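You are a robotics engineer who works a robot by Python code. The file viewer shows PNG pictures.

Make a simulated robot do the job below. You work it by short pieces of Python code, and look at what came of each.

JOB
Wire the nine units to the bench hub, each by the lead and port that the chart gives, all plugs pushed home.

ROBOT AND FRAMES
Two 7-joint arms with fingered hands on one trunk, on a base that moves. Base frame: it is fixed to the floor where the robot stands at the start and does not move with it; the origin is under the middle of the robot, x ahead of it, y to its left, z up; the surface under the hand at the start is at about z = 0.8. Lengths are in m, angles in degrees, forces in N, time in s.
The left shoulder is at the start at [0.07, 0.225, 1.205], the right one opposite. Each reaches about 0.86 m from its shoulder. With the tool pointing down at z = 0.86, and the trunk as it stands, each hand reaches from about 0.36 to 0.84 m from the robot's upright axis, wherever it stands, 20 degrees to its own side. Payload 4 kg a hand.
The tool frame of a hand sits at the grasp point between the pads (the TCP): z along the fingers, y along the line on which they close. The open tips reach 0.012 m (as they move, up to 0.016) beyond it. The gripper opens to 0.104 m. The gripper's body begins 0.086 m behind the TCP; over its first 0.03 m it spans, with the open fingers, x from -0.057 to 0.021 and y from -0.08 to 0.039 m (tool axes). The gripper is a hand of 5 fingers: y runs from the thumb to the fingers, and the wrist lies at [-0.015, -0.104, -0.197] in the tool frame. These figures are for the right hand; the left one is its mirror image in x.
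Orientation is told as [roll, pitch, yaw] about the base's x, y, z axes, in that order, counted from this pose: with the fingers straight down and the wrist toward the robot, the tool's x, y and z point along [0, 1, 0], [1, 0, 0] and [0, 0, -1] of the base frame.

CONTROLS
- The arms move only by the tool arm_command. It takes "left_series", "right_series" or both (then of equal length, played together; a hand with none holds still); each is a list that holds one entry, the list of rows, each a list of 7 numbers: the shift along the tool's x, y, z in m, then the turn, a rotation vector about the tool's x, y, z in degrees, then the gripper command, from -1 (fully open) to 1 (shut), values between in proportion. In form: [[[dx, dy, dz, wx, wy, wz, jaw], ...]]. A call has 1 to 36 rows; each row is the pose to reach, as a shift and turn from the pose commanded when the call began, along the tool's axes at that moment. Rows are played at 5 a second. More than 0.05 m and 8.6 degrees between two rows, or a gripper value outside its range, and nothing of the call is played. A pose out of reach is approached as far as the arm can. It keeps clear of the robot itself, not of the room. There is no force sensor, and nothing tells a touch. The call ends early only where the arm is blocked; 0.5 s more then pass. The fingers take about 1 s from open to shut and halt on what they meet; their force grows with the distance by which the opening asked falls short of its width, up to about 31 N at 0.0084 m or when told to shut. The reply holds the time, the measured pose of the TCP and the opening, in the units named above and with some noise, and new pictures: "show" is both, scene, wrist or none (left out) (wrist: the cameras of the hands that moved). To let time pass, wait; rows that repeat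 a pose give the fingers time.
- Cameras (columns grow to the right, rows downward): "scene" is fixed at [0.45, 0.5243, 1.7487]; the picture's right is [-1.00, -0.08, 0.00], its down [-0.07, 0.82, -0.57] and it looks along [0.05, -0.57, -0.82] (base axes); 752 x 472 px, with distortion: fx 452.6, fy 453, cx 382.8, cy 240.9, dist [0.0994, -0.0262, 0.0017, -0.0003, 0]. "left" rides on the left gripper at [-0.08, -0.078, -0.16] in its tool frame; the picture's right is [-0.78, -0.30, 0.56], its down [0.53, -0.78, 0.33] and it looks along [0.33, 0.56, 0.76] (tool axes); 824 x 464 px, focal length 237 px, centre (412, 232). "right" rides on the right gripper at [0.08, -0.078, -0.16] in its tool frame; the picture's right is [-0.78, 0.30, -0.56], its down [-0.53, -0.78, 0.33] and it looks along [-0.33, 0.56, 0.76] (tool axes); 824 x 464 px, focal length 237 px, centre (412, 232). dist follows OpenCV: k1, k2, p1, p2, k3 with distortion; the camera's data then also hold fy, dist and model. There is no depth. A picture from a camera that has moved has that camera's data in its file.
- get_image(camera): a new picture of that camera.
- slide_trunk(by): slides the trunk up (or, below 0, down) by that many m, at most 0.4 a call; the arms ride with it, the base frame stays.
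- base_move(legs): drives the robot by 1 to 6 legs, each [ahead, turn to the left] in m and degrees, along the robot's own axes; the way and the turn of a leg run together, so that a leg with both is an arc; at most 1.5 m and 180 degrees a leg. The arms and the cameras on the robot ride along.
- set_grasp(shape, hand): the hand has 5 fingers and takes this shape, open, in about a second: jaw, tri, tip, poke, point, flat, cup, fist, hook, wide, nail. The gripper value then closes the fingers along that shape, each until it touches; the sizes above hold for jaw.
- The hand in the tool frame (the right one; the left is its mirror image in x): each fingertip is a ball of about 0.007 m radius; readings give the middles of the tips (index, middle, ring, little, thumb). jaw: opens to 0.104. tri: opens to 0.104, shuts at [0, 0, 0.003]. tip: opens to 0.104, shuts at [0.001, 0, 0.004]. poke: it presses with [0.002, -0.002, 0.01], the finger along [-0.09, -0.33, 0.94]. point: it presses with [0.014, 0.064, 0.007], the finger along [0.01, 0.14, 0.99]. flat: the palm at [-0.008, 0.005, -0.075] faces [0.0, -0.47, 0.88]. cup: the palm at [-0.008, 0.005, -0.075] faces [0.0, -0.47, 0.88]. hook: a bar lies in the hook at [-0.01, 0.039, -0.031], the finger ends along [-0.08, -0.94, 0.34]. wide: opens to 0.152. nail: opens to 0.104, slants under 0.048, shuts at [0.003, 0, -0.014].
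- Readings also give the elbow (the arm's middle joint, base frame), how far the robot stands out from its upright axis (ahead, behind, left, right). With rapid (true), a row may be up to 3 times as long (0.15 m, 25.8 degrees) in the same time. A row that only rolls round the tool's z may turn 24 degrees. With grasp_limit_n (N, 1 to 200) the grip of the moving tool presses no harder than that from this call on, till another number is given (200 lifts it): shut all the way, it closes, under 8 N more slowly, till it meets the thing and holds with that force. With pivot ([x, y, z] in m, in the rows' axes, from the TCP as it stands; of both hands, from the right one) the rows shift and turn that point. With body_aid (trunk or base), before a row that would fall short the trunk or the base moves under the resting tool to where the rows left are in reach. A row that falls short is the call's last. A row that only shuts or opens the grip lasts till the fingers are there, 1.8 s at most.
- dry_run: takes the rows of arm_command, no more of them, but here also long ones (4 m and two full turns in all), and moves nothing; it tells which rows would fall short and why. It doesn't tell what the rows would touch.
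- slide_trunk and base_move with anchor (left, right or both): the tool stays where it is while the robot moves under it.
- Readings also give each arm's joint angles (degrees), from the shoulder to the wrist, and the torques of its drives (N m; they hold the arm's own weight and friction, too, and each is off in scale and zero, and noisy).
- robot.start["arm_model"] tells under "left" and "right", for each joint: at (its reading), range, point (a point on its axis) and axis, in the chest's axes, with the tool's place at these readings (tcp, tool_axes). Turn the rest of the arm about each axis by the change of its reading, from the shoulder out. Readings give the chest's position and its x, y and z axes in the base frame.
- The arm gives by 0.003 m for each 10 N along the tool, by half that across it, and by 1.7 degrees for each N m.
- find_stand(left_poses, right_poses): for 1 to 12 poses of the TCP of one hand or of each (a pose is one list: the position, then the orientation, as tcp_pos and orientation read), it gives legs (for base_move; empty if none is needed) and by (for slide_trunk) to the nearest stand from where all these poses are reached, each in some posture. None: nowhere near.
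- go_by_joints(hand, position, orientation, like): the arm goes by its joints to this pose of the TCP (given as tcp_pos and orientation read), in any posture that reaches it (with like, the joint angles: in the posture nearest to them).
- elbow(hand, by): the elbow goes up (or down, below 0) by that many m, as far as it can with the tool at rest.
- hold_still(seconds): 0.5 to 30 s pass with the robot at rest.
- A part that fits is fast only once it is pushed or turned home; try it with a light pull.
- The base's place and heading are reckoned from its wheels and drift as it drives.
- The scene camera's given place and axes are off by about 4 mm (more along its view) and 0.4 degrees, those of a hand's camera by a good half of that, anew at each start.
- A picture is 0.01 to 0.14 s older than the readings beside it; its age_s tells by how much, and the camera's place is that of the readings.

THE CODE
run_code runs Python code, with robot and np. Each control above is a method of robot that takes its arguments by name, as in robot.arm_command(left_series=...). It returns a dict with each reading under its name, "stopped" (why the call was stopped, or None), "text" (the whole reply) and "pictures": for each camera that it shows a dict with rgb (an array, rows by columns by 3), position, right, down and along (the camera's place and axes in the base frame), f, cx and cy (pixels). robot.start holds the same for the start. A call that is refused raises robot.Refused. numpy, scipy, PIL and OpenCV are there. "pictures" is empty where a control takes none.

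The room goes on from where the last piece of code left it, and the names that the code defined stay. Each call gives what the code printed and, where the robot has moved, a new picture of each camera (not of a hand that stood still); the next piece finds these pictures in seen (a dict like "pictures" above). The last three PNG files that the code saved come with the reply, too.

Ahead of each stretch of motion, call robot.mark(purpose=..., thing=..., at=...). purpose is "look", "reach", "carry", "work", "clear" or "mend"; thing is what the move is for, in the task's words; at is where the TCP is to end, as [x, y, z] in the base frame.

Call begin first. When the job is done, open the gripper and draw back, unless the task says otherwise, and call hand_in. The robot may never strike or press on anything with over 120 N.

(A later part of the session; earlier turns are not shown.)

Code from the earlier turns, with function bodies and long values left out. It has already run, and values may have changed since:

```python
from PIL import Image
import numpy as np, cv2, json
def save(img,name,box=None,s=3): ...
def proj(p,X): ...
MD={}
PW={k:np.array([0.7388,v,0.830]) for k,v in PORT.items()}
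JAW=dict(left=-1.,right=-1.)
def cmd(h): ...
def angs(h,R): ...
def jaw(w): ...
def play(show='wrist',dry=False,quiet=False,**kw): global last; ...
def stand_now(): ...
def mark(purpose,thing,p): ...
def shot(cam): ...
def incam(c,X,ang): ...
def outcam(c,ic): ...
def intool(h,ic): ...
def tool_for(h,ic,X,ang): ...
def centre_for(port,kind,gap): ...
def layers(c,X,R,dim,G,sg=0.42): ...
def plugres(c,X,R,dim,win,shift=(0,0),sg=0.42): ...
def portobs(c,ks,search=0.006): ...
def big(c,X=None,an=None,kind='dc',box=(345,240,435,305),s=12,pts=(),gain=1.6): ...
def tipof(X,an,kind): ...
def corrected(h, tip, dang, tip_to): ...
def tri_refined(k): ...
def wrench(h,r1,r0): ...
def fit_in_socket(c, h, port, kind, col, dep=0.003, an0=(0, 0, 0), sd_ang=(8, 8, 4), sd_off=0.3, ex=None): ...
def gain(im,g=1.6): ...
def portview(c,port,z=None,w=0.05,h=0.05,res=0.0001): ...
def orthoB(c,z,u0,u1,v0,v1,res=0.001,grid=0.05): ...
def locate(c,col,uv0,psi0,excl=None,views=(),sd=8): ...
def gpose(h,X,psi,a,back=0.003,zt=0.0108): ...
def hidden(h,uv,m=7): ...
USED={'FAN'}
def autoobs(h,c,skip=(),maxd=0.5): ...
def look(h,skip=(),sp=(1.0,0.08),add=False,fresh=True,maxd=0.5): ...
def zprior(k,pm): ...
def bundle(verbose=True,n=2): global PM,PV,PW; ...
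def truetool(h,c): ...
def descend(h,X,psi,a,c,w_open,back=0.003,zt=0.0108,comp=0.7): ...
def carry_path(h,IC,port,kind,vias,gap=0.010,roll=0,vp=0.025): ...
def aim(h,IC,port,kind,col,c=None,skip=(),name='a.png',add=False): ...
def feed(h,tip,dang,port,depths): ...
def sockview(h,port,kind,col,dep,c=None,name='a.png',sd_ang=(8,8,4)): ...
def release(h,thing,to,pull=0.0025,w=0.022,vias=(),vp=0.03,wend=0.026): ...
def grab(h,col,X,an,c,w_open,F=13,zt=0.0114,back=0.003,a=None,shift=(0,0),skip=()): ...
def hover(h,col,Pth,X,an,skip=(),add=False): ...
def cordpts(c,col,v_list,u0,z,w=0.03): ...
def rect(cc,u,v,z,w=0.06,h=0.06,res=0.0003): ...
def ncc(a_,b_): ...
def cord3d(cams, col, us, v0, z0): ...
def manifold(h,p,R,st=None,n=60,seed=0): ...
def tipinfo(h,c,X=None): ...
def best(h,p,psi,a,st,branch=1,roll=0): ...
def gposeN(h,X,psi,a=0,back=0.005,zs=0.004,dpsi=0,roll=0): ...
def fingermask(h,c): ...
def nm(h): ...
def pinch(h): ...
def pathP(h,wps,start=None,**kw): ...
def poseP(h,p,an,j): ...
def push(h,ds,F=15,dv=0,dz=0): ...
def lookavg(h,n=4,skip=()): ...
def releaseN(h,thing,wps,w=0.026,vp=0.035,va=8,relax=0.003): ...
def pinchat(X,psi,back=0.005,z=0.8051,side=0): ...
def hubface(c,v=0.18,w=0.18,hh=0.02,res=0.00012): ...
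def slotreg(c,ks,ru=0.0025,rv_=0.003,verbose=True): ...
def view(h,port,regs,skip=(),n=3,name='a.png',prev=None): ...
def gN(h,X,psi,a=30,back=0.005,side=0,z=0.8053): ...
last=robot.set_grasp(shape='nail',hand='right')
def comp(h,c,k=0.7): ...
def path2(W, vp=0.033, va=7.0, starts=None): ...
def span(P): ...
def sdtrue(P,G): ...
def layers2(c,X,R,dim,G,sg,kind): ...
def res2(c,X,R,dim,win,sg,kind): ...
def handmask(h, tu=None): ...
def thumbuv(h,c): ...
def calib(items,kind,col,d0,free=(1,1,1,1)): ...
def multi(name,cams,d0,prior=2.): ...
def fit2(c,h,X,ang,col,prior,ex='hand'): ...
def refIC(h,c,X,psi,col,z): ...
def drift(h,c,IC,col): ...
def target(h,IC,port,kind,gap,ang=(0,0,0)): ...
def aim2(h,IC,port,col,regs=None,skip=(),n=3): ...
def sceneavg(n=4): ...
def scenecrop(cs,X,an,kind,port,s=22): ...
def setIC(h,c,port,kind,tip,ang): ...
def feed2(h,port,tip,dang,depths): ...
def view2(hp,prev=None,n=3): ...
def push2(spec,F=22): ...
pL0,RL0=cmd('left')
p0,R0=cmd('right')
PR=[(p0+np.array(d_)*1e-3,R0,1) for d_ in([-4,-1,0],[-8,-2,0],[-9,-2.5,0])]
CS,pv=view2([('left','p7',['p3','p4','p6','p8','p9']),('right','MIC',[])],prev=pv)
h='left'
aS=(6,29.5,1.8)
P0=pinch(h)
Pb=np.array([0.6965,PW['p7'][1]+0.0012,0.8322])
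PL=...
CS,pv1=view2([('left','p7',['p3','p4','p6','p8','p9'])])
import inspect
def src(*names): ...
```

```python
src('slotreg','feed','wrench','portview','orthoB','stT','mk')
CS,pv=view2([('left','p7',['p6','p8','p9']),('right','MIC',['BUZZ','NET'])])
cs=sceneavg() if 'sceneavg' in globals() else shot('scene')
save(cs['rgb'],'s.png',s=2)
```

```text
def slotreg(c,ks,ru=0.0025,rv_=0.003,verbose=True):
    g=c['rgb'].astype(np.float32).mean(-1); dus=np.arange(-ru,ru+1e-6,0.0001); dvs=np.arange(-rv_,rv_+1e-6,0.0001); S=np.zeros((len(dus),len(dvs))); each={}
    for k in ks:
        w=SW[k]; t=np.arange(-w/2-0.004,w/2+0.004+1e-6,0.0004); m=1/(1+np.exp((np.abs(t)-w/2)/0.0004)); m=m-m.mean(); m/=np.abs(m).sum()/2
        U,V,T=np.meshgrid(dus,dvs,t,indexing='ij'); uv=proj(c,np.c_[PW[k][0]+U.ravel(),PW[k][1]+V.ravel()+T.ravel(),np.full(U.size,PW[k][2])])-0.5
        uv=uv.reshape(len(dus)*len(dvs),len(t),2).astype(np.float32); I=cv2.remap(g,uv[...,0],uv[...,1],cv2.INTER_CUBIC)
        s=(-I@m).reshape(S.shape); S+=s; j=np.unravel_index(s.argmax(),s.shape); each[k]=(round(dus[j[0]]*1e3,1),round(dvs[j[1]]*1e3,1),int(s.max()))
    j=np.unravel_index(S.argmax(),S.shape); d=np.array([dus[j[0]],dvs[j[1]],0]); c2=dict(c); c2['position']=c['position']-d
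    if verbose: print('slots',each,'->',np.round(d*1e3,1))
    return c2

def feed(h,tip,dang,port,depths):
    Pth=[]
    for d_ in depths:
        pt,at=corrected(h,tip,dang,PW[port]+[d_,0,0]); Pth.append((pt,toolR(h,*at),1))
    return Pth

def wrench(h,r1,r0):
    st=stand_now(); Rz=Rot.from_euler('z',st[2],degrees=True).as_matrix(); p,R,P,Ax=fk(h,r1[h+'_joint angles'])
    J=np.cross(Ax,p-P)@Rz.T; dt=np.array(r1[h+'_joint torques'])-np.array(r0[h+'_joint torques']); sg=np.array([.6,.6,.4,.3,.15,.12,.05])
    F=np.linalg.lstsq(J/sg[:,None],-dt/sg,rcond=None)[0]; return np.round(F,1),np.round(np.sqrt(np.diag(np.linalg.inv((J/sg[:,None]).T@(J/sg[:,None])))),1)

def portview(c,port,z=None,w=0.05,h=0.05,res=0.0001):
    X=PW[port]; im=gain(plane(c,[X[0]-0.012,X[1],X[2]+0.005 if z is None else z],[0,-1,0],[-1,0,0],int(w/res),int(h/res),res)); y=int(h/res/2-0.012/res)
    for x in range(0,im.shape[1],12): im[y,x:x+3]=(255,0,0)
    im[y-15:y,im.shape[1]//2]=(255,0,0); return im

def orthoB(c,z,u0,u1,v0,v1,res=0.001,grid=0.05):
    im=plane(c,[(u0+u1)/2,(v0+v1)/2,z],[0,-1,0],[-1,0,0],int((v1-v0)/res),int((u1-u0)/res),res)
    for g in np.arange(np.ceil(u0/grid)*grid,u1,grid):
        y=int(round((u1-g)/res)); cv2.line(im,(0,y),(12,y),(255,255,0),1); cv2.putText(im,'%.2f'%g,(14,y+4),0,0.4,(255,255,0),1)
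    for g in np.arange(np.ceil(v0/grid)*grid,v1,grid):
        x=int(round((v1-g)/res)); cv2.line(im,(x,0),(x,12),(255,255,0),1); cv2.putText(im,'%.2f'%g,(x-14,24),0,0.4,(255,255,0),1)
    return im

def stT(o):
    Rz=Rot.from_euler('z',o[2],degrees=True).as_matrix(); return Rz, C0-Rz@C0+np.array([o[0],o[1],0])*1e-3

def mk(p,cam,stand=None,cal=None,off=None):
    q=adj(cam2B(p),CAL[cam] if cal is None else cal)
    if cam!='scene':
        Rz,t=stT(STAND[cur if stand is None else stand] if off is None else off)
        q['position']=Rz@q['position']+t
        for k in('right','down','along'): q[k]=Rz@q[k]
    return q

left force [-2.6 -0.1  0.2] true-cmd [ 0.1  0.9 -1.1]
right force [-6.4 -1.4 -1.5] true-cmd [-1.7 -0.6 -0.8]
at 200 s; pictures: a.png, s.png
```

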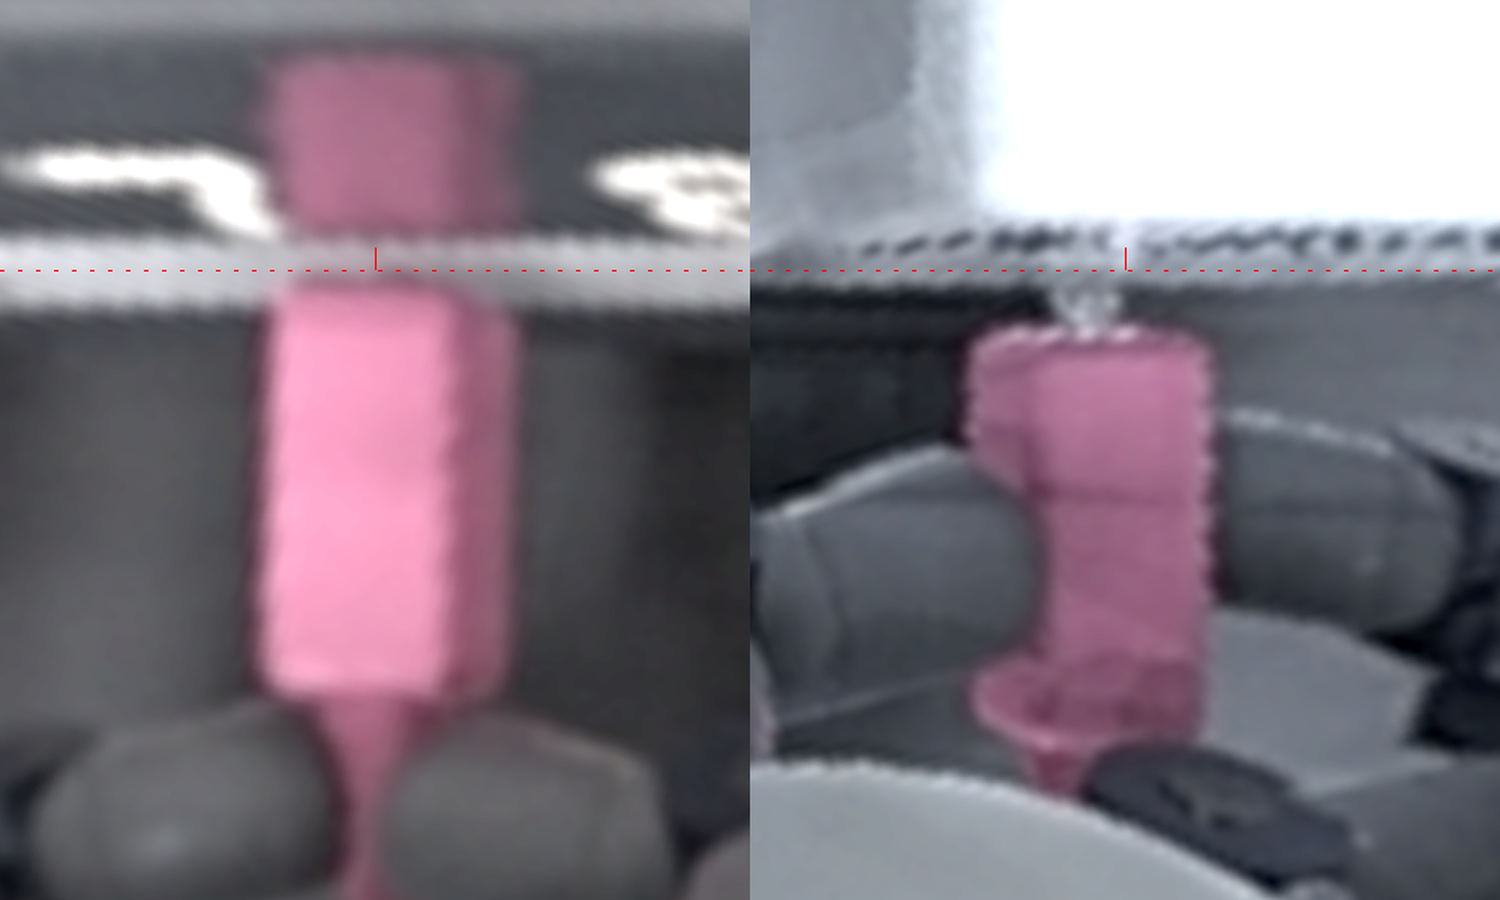

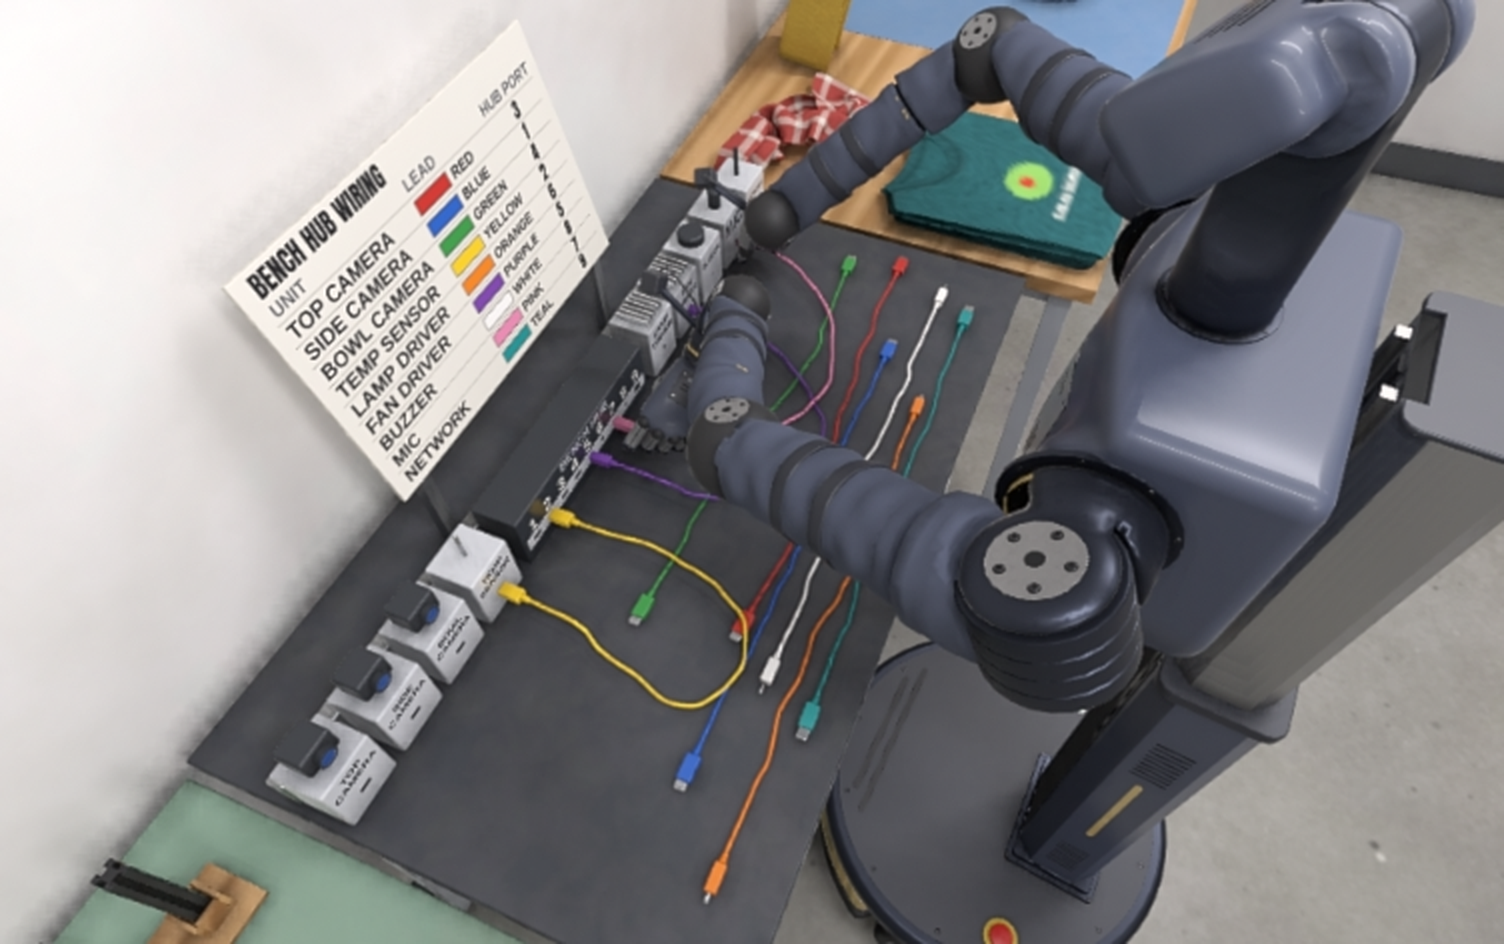

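```python
print(pinch('right'),angs('right',cmd('right')[1]),pinch('left'),JAW)
pR0=pinch('right'); aR0=tuple(angs('right',cmd('right')[1])); aR=(-6,29.5,-1.8)
w=jaw(0.018)
s=poseP('right',pR0+[-0.001,0,0],aR0,w)
PR=[s]+pathP('right',[((0.6965,-0.3288,0.8322),aR,w)],start=s,vp=0.012,va=4)+[poseP('right',(0.6965,-0.3288,0.8322),aR,1)]+[poseP('right',(u,-0.3288,0.8322),aR,1) for u in(0.699,0.7015,0.7030)]
pL0=pinch('left'); aL=tuple(angs('left',cmd('left')[1]))
n=len(PR); PL=[poseP('left',pL0+[min(0.004,0.001*(i+1)),0,0],aL,1) for i in range(n)]
play(left=PL,right=PR,dry=True)
mark('work','pink lead, MIC plug',PR[-1][0])
play(left=PL,right=PR,grasp_limit_n=31)
CS,pv=view2([('left','p7',['p6','p8','p9']),('right','MIC',['BUZZ','NET'])],prev=pv)
```

```text
[ 0.72321266 -0.32779646  0.8297771 ] [-0.36329153 24.4890127  -1.75756126] [0.7015     0.04900971 0.8322    ] {'left': 1, 'right': 1}
9 rows: every row is in reach
left fingertips at the last pose, as now bent (base frame): [[0.69, -0.169, 0.833], [0.656, -0.173, 0.865], [0.638, -0.172, 0.862], [0.627, -0.169, 0.861], [0.683, -0.183, 0.833]]
right fingertips at the last pose, as now bent (base frame): [[0.563, -0.543, 0.832], [0.538, -0.518, 0.865], [0.523, -0.509, 0.862], [0.513, -0.503, 0.861], [0.568, -0.522, 0.833]]
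left t 203.7 stop None pos [0.7081 0.0497 0.8167] ang [ 6.  29.6  1.6] err mm [-2.4 -0.2 -1.8] deg [-0.2 -0.1  0. ] open 0.0015
   q [67.9, -14.1, -102.0, 45.0, -135.5, 104.1, -4.2] tq [22.14, 0.19, 5.44, -0.62, -2.28, -0.32, 0.08] idx [ -4.6   6.  -15. ] thumb [ -1.2  -6.7 -17. ] chest z 1.2056
right t 203.7 stop None pos [ 0.7007 -0.3294  0.8164] ang [-6.1 29.1 -1.9] err mm [-7.2  0.3 -2.1] deg [-0.1  0.4 -0.1] open 0.0002
   q [85.5, 39.4, -126.0, 84.2, -137.5, 73.7, -10.2] tq [19.13, -1.91, 11.98, -2.22, -3.33, -0.29, 0.22] idx [  4.    4.6 -14.3] thumb [  1.6  -9.  -14.9] chest z 1.2056
left force [-11.4  -0.4   3. ] true-cmd [-2.2  0.2 -2.1]
right force [-10.5   0.3  -2.9] true-cmd [-6.3 -0.2 -1.6]
at 204 s; pictures: scene, right, a.png
```

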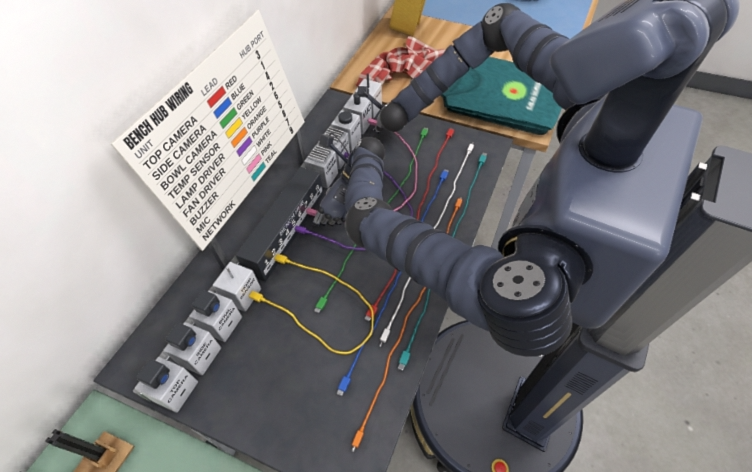

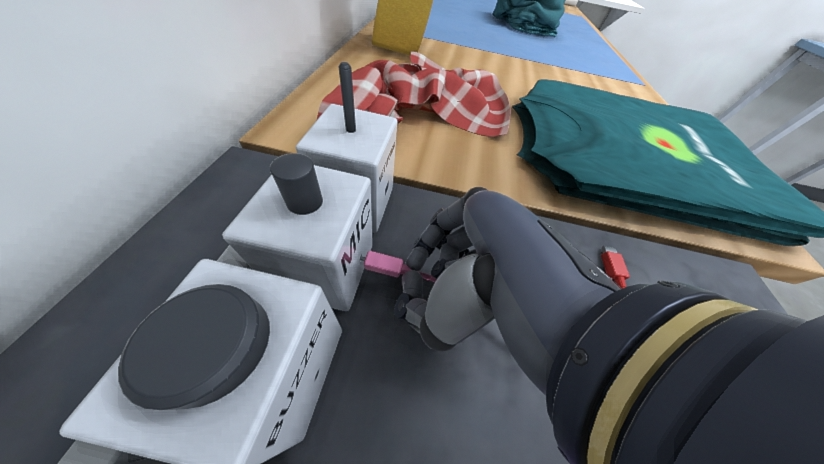

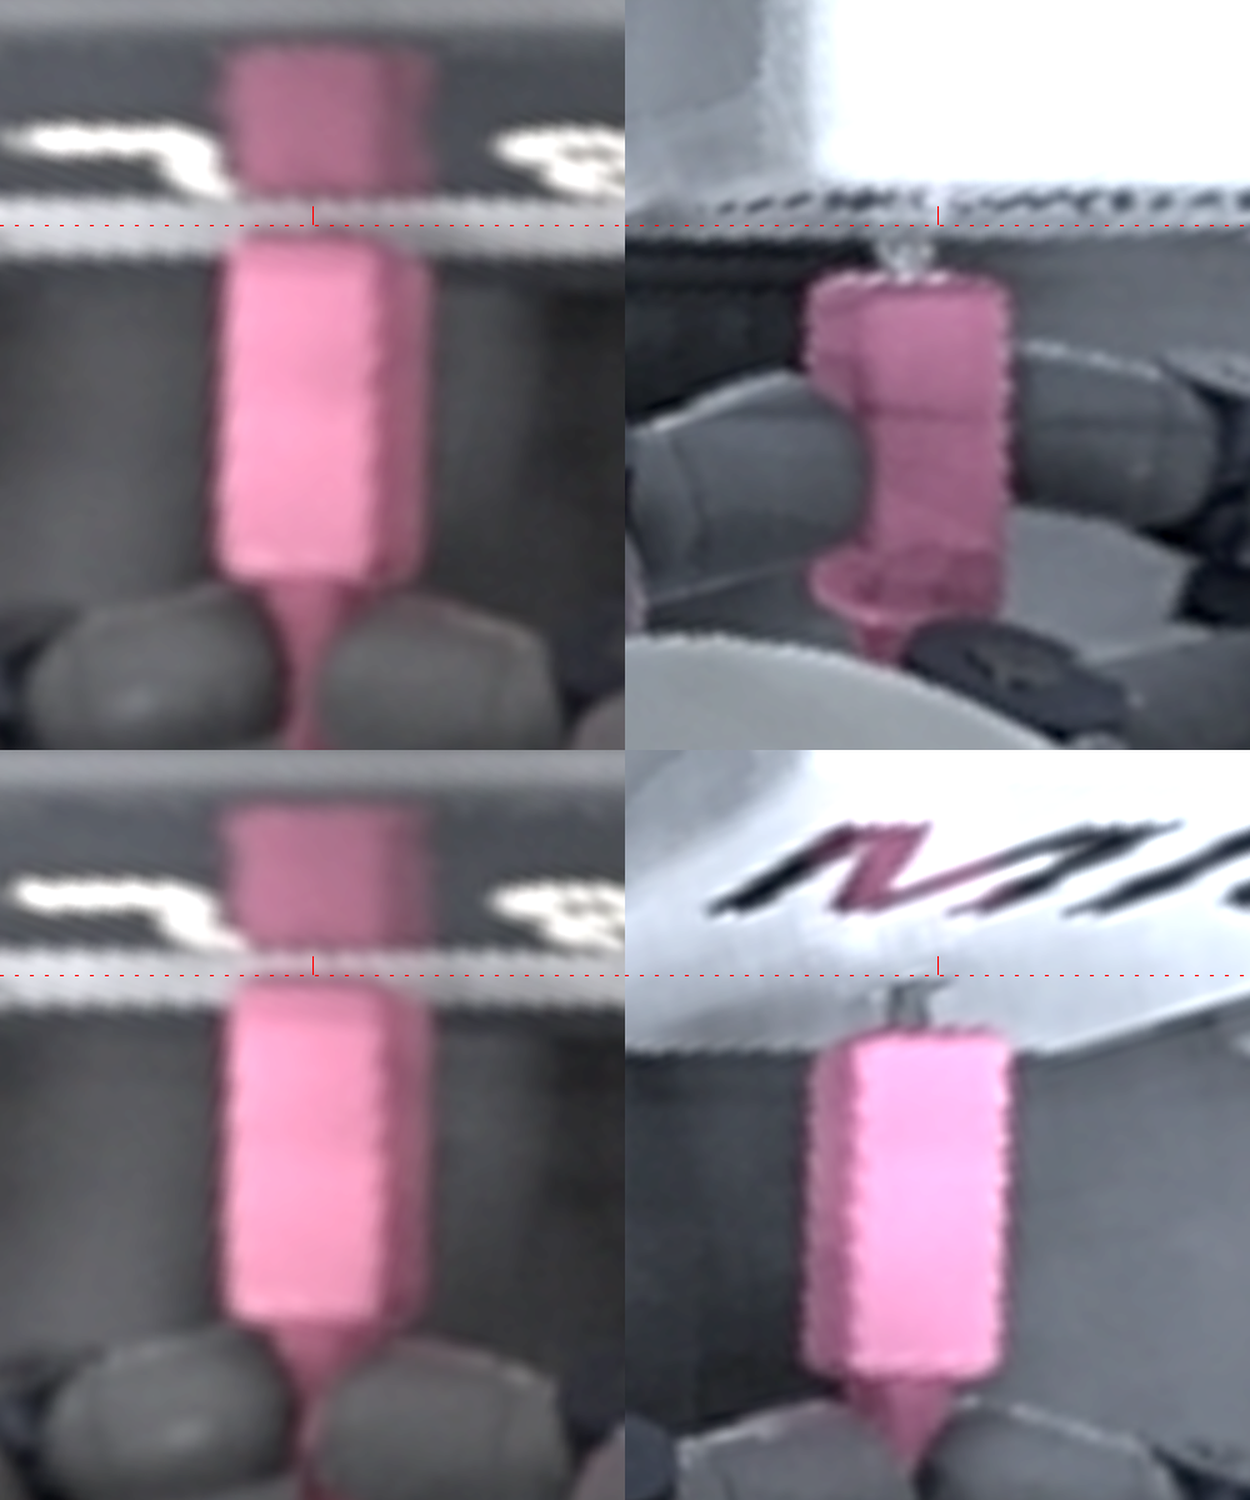

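```python
pL0=pinch('left')
PL=[poseP('left',pL0+[-0.002*(i+1),0,0],aL,1) for i in range(2)]
PR=[poseP('right',(u,-0.3288,0.8322),aR,1) for u in(0.7055,0.708,0.709)]
play(left=PL,right=PR,grasp_limit_n=31)
CS,pv=view2([('left','p7',['p6','p8','p9']),('right','MIC',['BUZZ','NET'])],prev=pv)
```

```text
left t 204.8 stop None pos [0.708  0.0499 0.8174] ang [ 6.  29.7  1.6] err mm [ 1.6 -0.1 -1.1] deg [-0.2 -0.2  0. ] open 0.0009
   q [67.9, -13.7, -102.0, 46.0, -135.6, 104.4, -3.7] tq [19.42, -1.32, 5.57, 1.87, -0.94, 1.12, 0.02] idx [ -4.6   6.  -15. ] thumb [ -1.5  -8.5 -16.6] chest z 1.2049
right t 204.8 stop None pos [ 0.7067 -0.3312  0.8172] ang [-6.3 29.2 -1.7] err mm [-7.2 -1.5 -1.3] deg [ 0.1  0.3 -0.3] open 0.0002
   q [85.3, 39.1, -125.7, 83.0, -137.1, 73.2, -10.7] tq [21.81, -2.27, 13.9, -3.25, -4.99, -0.81, 0.33] idx [  4.    4.6 -14.3] thumb [  0.5  -9.2 -17. ] chest z 1.2049
left force [-0.8 -1.5 -0.9] true-cmd [ 0.9  0.5 -0.4]
right force [-17.2   0.8  -4.2] true-cmd [-7.  -1.7 -1.3]
at 205 s; pictures: scene, right, a.png
```

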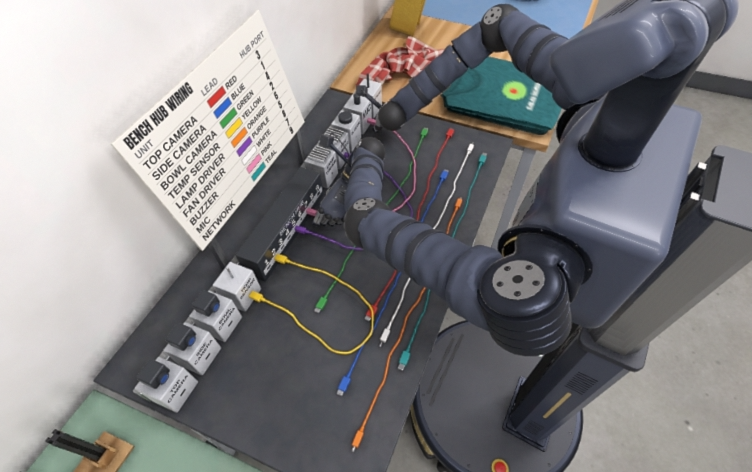

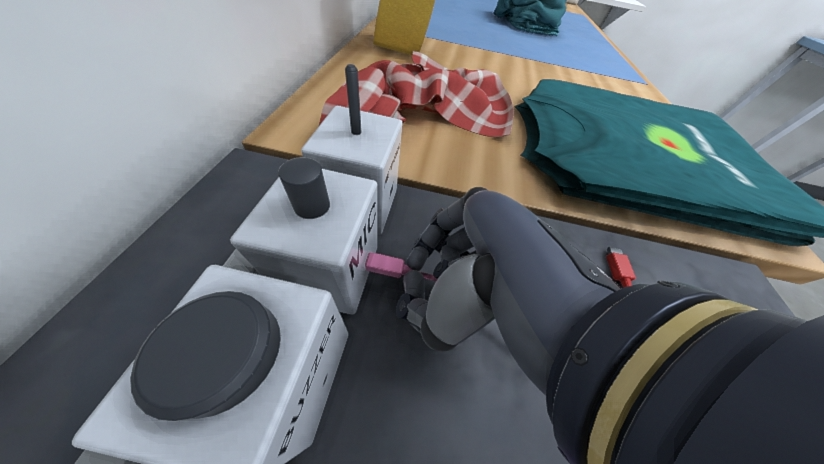

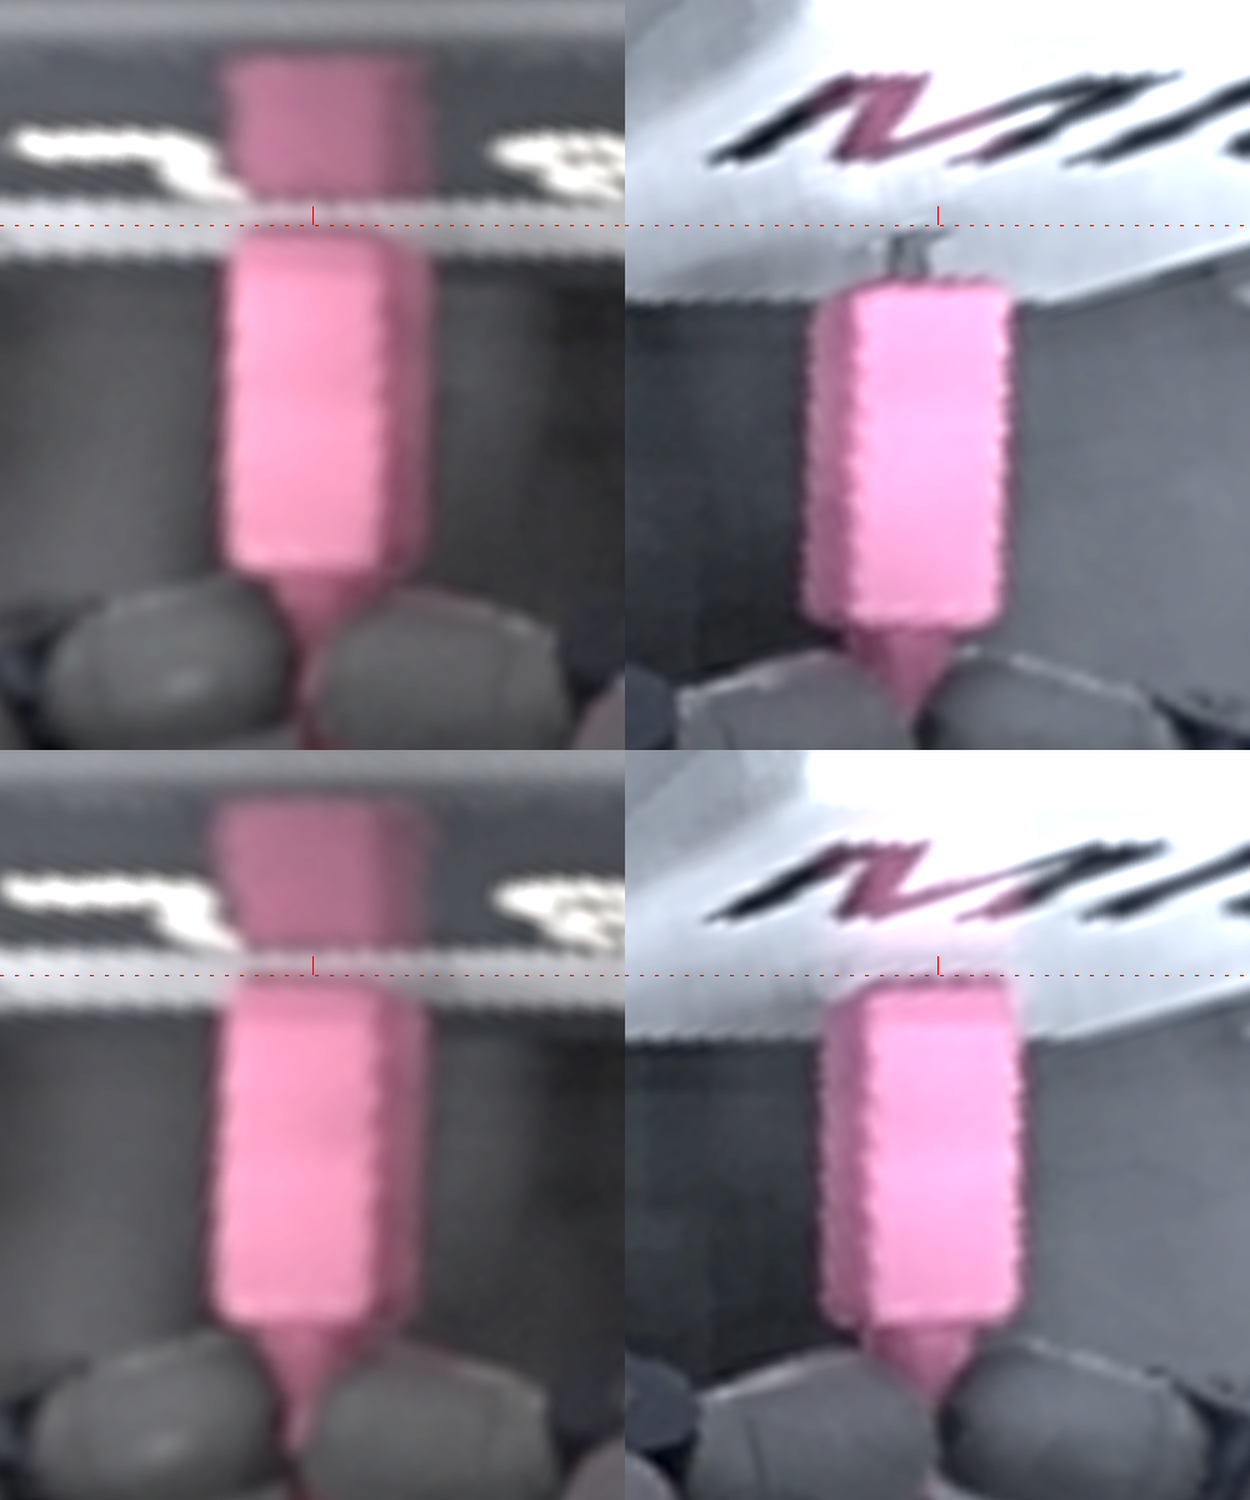

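```python
USED|={'p7','MIC'}
print(stand_now(), MD['right']['rng'].tolist())
def tcpP(h,p,an): return poseP(h,p,an,0)[0]
def mm(h,p,an,st): return best(h,tcpP(h,p,an),an[0],an[1],st,1,an[2])
tasks={}
for k,X in dict(gR=(0.57,-0.376),rR=(0.498,-0.398),bR=(0.458,-0.229)).items(): tasks[k]=('right',)+gN('right',X,-90)
for k,X in dict(gL=(0.587,0.257),rL=(0.475,0.237),bL=(0.458,0.403)).items(): tasks[k]=('left',)+gN('left',X,90)
for k in('p1','p3','p4'): tasks[k]=('right',PW[k]+[-0.018,0,0],(-4,30,-2))
for k in('TOP','BOWL'): tasks[k]=('left',PW[k]+[-0.018,0,0],(4,30,2))
import time
t0=time.time()
s0=stand_now()
for hd in(-5,3,10,16,22):
    st=(s0[0],s0[1],hd,s0[3]); print(hd,{k:mm(*v,st)[0] for k,v in tasks.items()})
print(time.time()-t0)
```

```text
(np.float64(0.11387638161878547), np.float64(0.09968681184504702), np.float64(-5.1552972962957755), np.float64(1.2049)) [[-66.0, 170.0], [-23.0, 147.0], [-147.0, 147.0], [2.0, 144.0], [-164.0, 164.0], [-115.0, 115.0], [-172.0, 172.0]]
-5 {'gR': 14.5, 'rR': 16.8, 'bR': 19.0, 'gL': 14.3, 'rL': 22.5, 'bL': 20.8, 'p1': -1, 'p3': -1, 'p4': -1, 'TOP': 18.9, 'BOWL': 27.0}
3 {'gR': 16.2, 'rR': 17.6, 'bR': 19.9, 'gL': 9.5, 'rL': 19.6, 'bL': 19.7, 'p1': -1, 'p3': -1, 'p4': 5.9, 'TOP': 21.6, 'BOWL': 28.0}
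10 {'gR': 17.4, 'rR': 18.7, 'bR': 20.7, 'gL': 2.5, 'rL': 16.3, 'bL': 18.5, 'p1': -1, 'p3': 10.4, 'p4': 16.2, 'TOP': 23.8, 'BOWL': 28.8}
16 {'gR': 18.5, 'rR': 20.6, 'bR': 21.8, 'gL': -1, 'rL': 12.9, 'bL': 17.1, 'p1': 5.0, 'p3': 16.6, 'p4': 17.5, 'TOP': 25.5, 'BOWL': 29.1}
22 {'gR': 20.3, 'rR': 24.2, 'bR': 23.7, 'gL': -1, 'rL': 5.3, 'bL': 15.3, 'p1': 15.4, 'p3': 17.1, 'p4': 17.7, 'TOP': 27.0, 'BOWL': 22.3}
3.263239622116089
at 205 s; pictures: none, as the robot has not moved
```

```python
cs=sceneavg()
gL,aL_=locate(cs,'green',(0.587,0.257),88); gR,aR_=locate(cs,'green',(0.57,-0.376),-91)
save(orthoB(cs,0.804,0.30,0.80,-0.48,0.62,res=0.0007),'s.png',s=1)
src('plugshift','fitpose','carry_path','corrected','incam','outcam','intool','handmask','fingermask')
```

```text
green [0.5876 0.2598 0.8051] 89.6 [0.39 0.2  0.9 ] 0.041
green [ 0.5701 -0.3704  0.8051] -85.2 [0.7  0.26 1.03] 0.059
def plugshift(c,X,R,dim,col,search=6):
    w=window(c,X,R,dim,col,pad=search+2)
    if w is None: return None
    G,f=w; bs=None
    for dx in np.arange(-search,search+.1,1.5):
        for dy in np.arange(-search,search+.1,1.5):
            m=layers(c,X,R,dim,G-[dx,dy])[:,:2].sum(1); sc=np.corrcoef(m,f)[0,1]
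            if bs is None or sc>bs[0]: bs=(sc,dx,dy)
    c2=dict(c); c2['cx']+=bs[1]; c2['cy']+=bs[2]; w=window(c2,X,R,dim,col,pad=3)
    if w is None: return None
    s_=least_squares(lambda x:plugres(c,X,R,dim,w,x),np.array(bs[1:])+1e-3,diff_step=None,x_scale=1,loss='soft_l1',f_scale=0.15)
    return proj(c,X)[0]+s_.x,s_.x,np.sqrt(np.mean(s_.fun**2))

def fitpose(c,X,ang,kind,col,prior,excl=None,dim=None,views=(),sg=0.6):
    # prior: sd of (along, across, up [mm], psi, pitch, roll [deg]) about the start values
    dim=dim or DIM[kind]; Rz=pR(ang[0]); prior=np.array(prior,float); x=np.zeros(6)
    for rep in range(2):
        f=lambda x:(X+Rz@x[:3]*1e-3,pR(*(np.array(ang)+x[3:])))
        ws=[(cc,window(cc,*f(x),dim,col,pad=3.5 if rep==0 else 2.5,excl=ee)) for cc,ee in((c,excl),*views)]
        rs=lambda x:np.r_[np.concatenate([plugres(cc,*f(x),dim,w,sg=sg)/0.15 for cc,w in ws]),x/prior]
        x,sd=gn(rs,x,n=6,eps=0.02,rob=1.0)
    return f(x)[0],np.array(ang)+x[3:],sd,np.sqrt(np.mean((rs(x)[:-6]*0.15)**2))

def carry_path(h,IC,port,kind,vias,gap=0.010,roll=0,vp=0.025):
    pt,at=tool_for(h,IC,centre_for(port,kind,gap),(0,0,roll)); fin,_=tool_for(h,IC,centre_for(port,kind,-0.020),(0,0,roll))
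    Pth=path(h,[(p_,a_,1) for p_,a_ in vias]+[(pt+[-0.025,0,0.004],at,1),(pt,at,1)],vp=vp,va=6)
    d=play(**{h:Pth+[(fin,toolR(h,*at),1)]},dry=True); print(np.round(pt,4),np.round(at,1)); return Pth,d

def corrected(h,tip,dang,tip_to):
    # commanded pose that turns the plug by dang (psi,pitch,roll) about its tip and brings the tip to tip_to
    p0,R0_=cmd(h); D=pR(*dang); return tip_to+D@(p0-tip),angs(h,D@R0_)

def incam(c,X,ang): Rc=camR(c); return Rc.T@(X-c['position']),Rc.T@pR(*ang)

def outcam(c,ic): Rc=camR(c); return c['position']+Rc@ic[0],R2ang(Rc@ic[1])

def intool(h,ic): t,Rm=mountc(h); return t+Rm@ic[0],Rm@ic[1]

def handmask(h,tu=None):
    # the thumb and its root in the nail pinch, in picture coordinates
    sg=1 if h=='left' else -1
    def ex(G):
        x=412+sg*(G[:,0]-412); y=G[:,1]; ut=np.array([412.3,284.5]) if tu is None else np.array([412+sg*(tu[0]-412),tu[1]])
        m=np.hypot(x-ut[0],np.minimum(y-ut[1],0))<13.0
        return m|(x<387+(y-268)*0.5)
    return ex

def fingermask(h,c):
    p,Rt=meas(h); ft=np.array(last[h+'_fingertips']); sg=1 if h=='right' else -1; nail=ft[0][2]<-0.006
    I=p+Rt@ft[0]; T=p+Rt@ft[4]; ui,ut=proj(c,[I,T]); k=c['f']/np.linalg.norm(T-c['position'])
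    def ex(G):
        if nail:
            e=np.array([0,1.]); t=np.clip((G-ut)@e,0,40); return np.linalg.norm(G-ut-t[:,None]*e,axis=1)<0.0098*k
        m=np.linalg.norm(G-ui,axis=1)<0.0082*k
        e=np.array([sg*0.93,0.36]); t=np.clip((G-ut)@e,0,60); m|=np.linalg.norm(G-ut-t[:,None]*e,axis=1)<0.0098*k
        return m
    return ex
at 205 s; pictures: s.png
```

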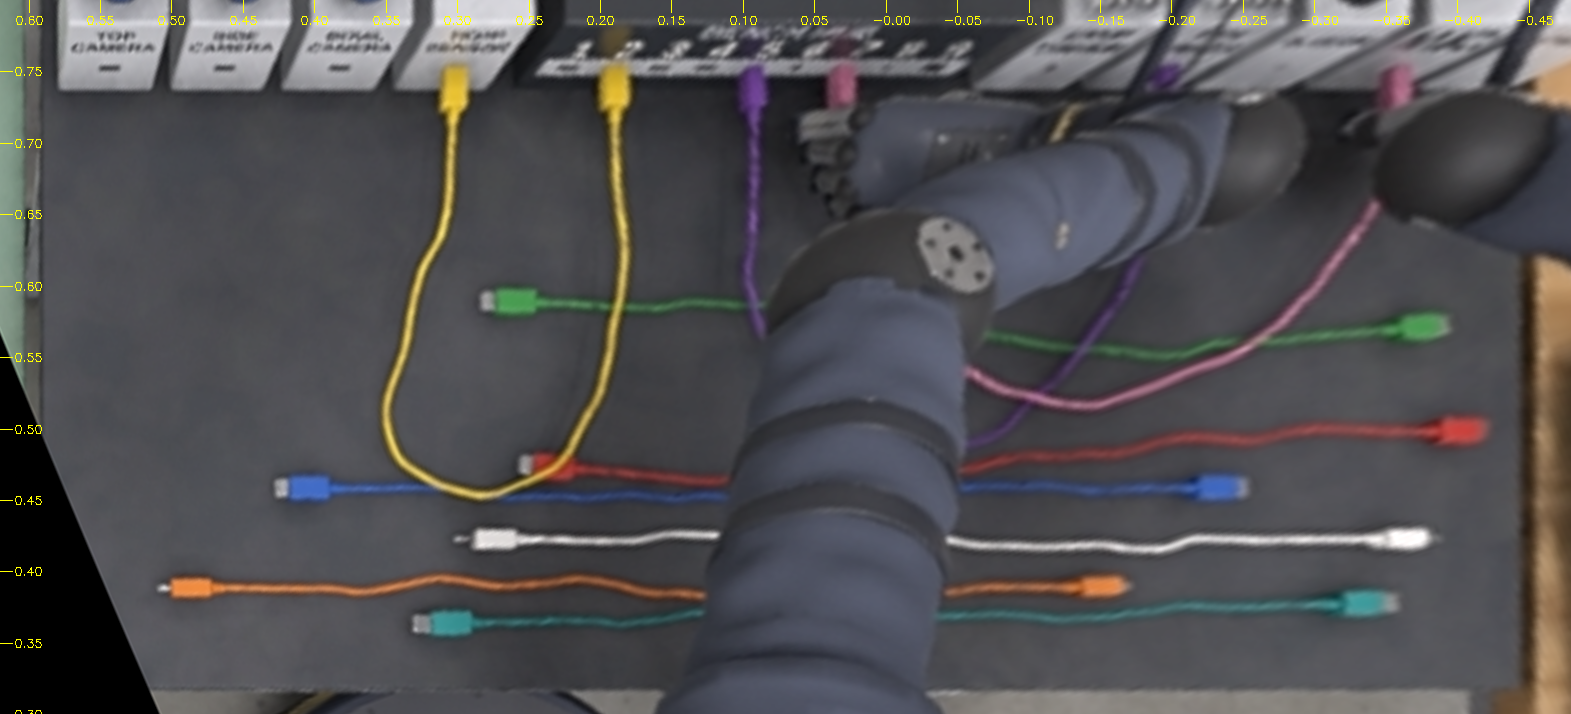

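```python
c=lookavg('right',4,skip=tuple(PW))
p,Rt=truetool('right',c); ft=np.array(last['right_fingertips'])
im=np.clip((c['rgb']/255.*1.8),0,1)**0.8*255; im=im.astype(np.uint8)
bx=(360,190,490,350); s=7
I=np.array(Image.fromarray(im).crop(bx).resize(((bx[2]-bx[0])*s,(bx[3]-bx[1])*s),Image.LANCZOS))
def dp(P,col,r=3):
    for q in proj(c,np.atleast_2d(P)): cv2.circle(I,(int((q[0]-bx[0])*s),int((q[1]-bx[1])*s)),r,col,-1)
for k,sg in((0,1),(4,-1)):
    for ang,col in((30,(255,0,0)),(45,(0,255,0)),(60,(0,128,255)),(75,(255,255,0))):
        d=np.array([0,sg*np.sin(np.radians(ang)),-np.cos(np.radians(ang))])
        dp([p+Rt@(ft[k]+d*t) for t in np.arange(0,0.031,0.005)],col)
Image.fromarray(I).save('a.png'); print(ft)
```

```text
[[ 0.004   0.0046 -0.0143]
 [-0.0083 -0.0027 -0.058 ]
 [-0.0252 -0.0056 -0.0648]
 [-0.0369 -0.0063 -0.0697]
 [ 0.0005 -0.0092 -0.017 ]]
at 205 s; pictures: a.png
```

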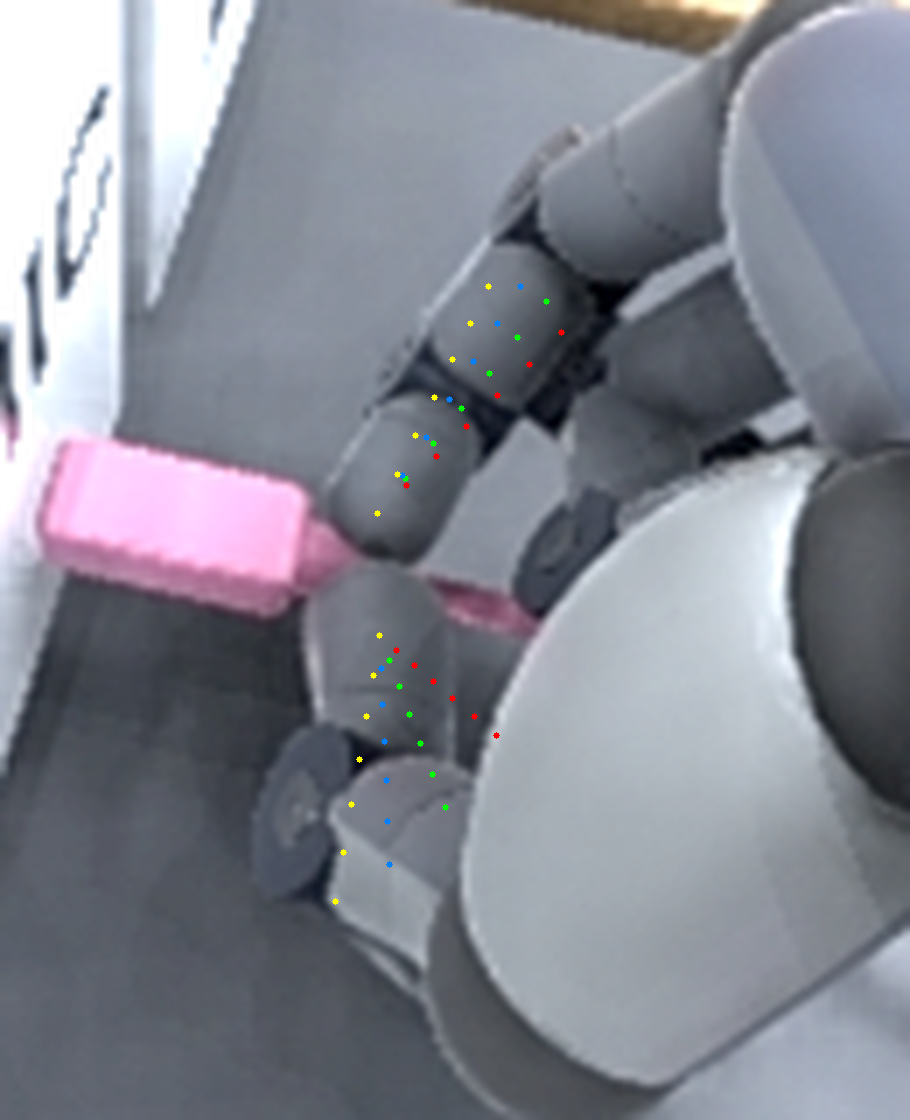

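```python
GL=gN('left',gL,89,back=0.007); GR=gN('right',gR,-87,back=0.0095)
wO=jaw(0.026)
def rel2(W,relax,w=0.026,up=(-0.010,0,0.022),**kw):
    # both hands let go, rise a little and go on through W
    S={}; W2={}
    for h in W:
        p0,R0=cmd(h); S[h]=(p0+[relax[h],0,0],R0,jaw(w)); W2[h]=[(S[h][0]+R0@nm(h)+up,tuple(angs(h,R0)),jaw(w))]+list(W[h])
    P=path2(W2,starts=S,**kw); return {h:[S[h]]+P[h] for h in P}
P=rel2({'left':[((0.63,0.13,0.895),(40,27,2),wO),(GL[0]+[0,-0.006,0.034],GL[1],wO)],
        'right':[((0.63,-0.35,0.885),(-42,28,-2),wO),(GR[0]+[0,0.006,0.034],GR[1],wO)]},{'left':0,'right':-0.006},vp=0.04,va=8)
d=play(**P,dry=True)
```

```text
18 rows: every row is in reach
left fingertips at the last pose, as now bent (base frame): [[0.631, 0.052, 0.841], [0.633, 0.019, 0.872], [0.628, 0.001, 0.87], [0.627, -0.012, 0.868], [0.644, 0.045, 0.841]]
right fingertips at the last pose, as now bent (base frame): [[0.426, -0.517, 0.84], [0.445, -0.489, 0.872], [0.453, -0.472, 0.869], [0.458, -0.46, 0.868], [0.441, -0.518, 0.84]]
at 205 s; pictures: scene
```

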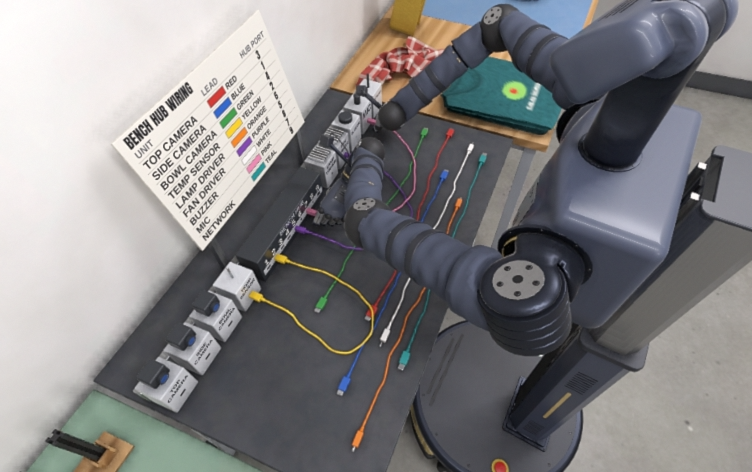

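```python
def letgo(P,thing,nxt):
    h0=list(P)[0]
    mark('clear',thing,P[h0][0][0]); play(**{h:P[h][:1] for h in P},show='none',quiet=True,grasp_limit_n=12)
    mark('reach',nxt,P[h0][-1][0]); return play(**{h:P[h][1:] for h in P})
letgo(P,'pink lead','green lead')
TQ0=last
cL=lookavg('left',3); cR=lookavg('right',3)
gL2,aL_=locate(cL,'green',gL,89,excl=fingermask('left',cL)); gR2,aR_=locate(cR,'green',gR,-87,excl=fingermask('right',cR))
print(comp('left',cL,1),comp('right',cR,1))
save(np.hstack([big(cL,gL2,aL_,'usb',box=(340,200,500,330),s=5),big(cR,gR2,aR_,'usb',box=(324,200,484,330),s=5)]),'a.png',s=1)
```

```text
left t 210.2 stop None pos [0.5877 0.2517 0.8264] ang [92.4 29.7  2.1] err mm [ 0.9 -0.2  0.8] deg [-0.3  0.1 -0.1] open 0.0267
   q [77.6, 15.1, -111.9, 62.3, -70.6, 106.5, 64.6] tq [18.49, 1.64, 6.92, 1.31, 0.14, 1.07, 0.03] idx [ -1.4  20.3 -13.6] thumb [ -1.8 -21.3 -14.3] chest z 1.207
right t 210.2 stop None pos [ 0.5693 -0.3586  0.8272] ang [-90.5  30.2  -2.1] err mm [0.2 1.4 1.6] deg [-0.2  0.1  0. ] open 0.0268
   q [78.3, 34.6, -113.3, 60.8, -92.1, 106.6, 32.6] tq [16.31, 1.74, 6.67, -0.19, -0.15, 0.69, -0.05] idx [  1.7  20.3 -13.7] thumb [  1.5 -21.2 -14.4] chest z 1.207
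pnp ['blueL', 'orangeL', 'tealL'] drop [] [ 0.44  0.82  0.06 -0.04 -0.01  0.04] [0.37 0.38 0.5 ] 0.14
pnp ['redR', 'orangeR', 'tealR'] drop [] [-0.51 -0.05 -0.2   0.01 -0.02  0.09] [0.31 0.3  0.38] 0.18
green [0.5882 0.2596 0.8051] 88.7 [0.07 0.06 0.39] 0.102
green [ 0.5703 -0.3702  0.8051] -85.9 [0.06 0.05 0.32] 0.062
[ 0.00137556 -0.00070147 -0.        ] [-7.80711625e-05  7.55293302e-04 -0.00000000e+00]
at 210 s; pictures: scene, right, left, a.png
```

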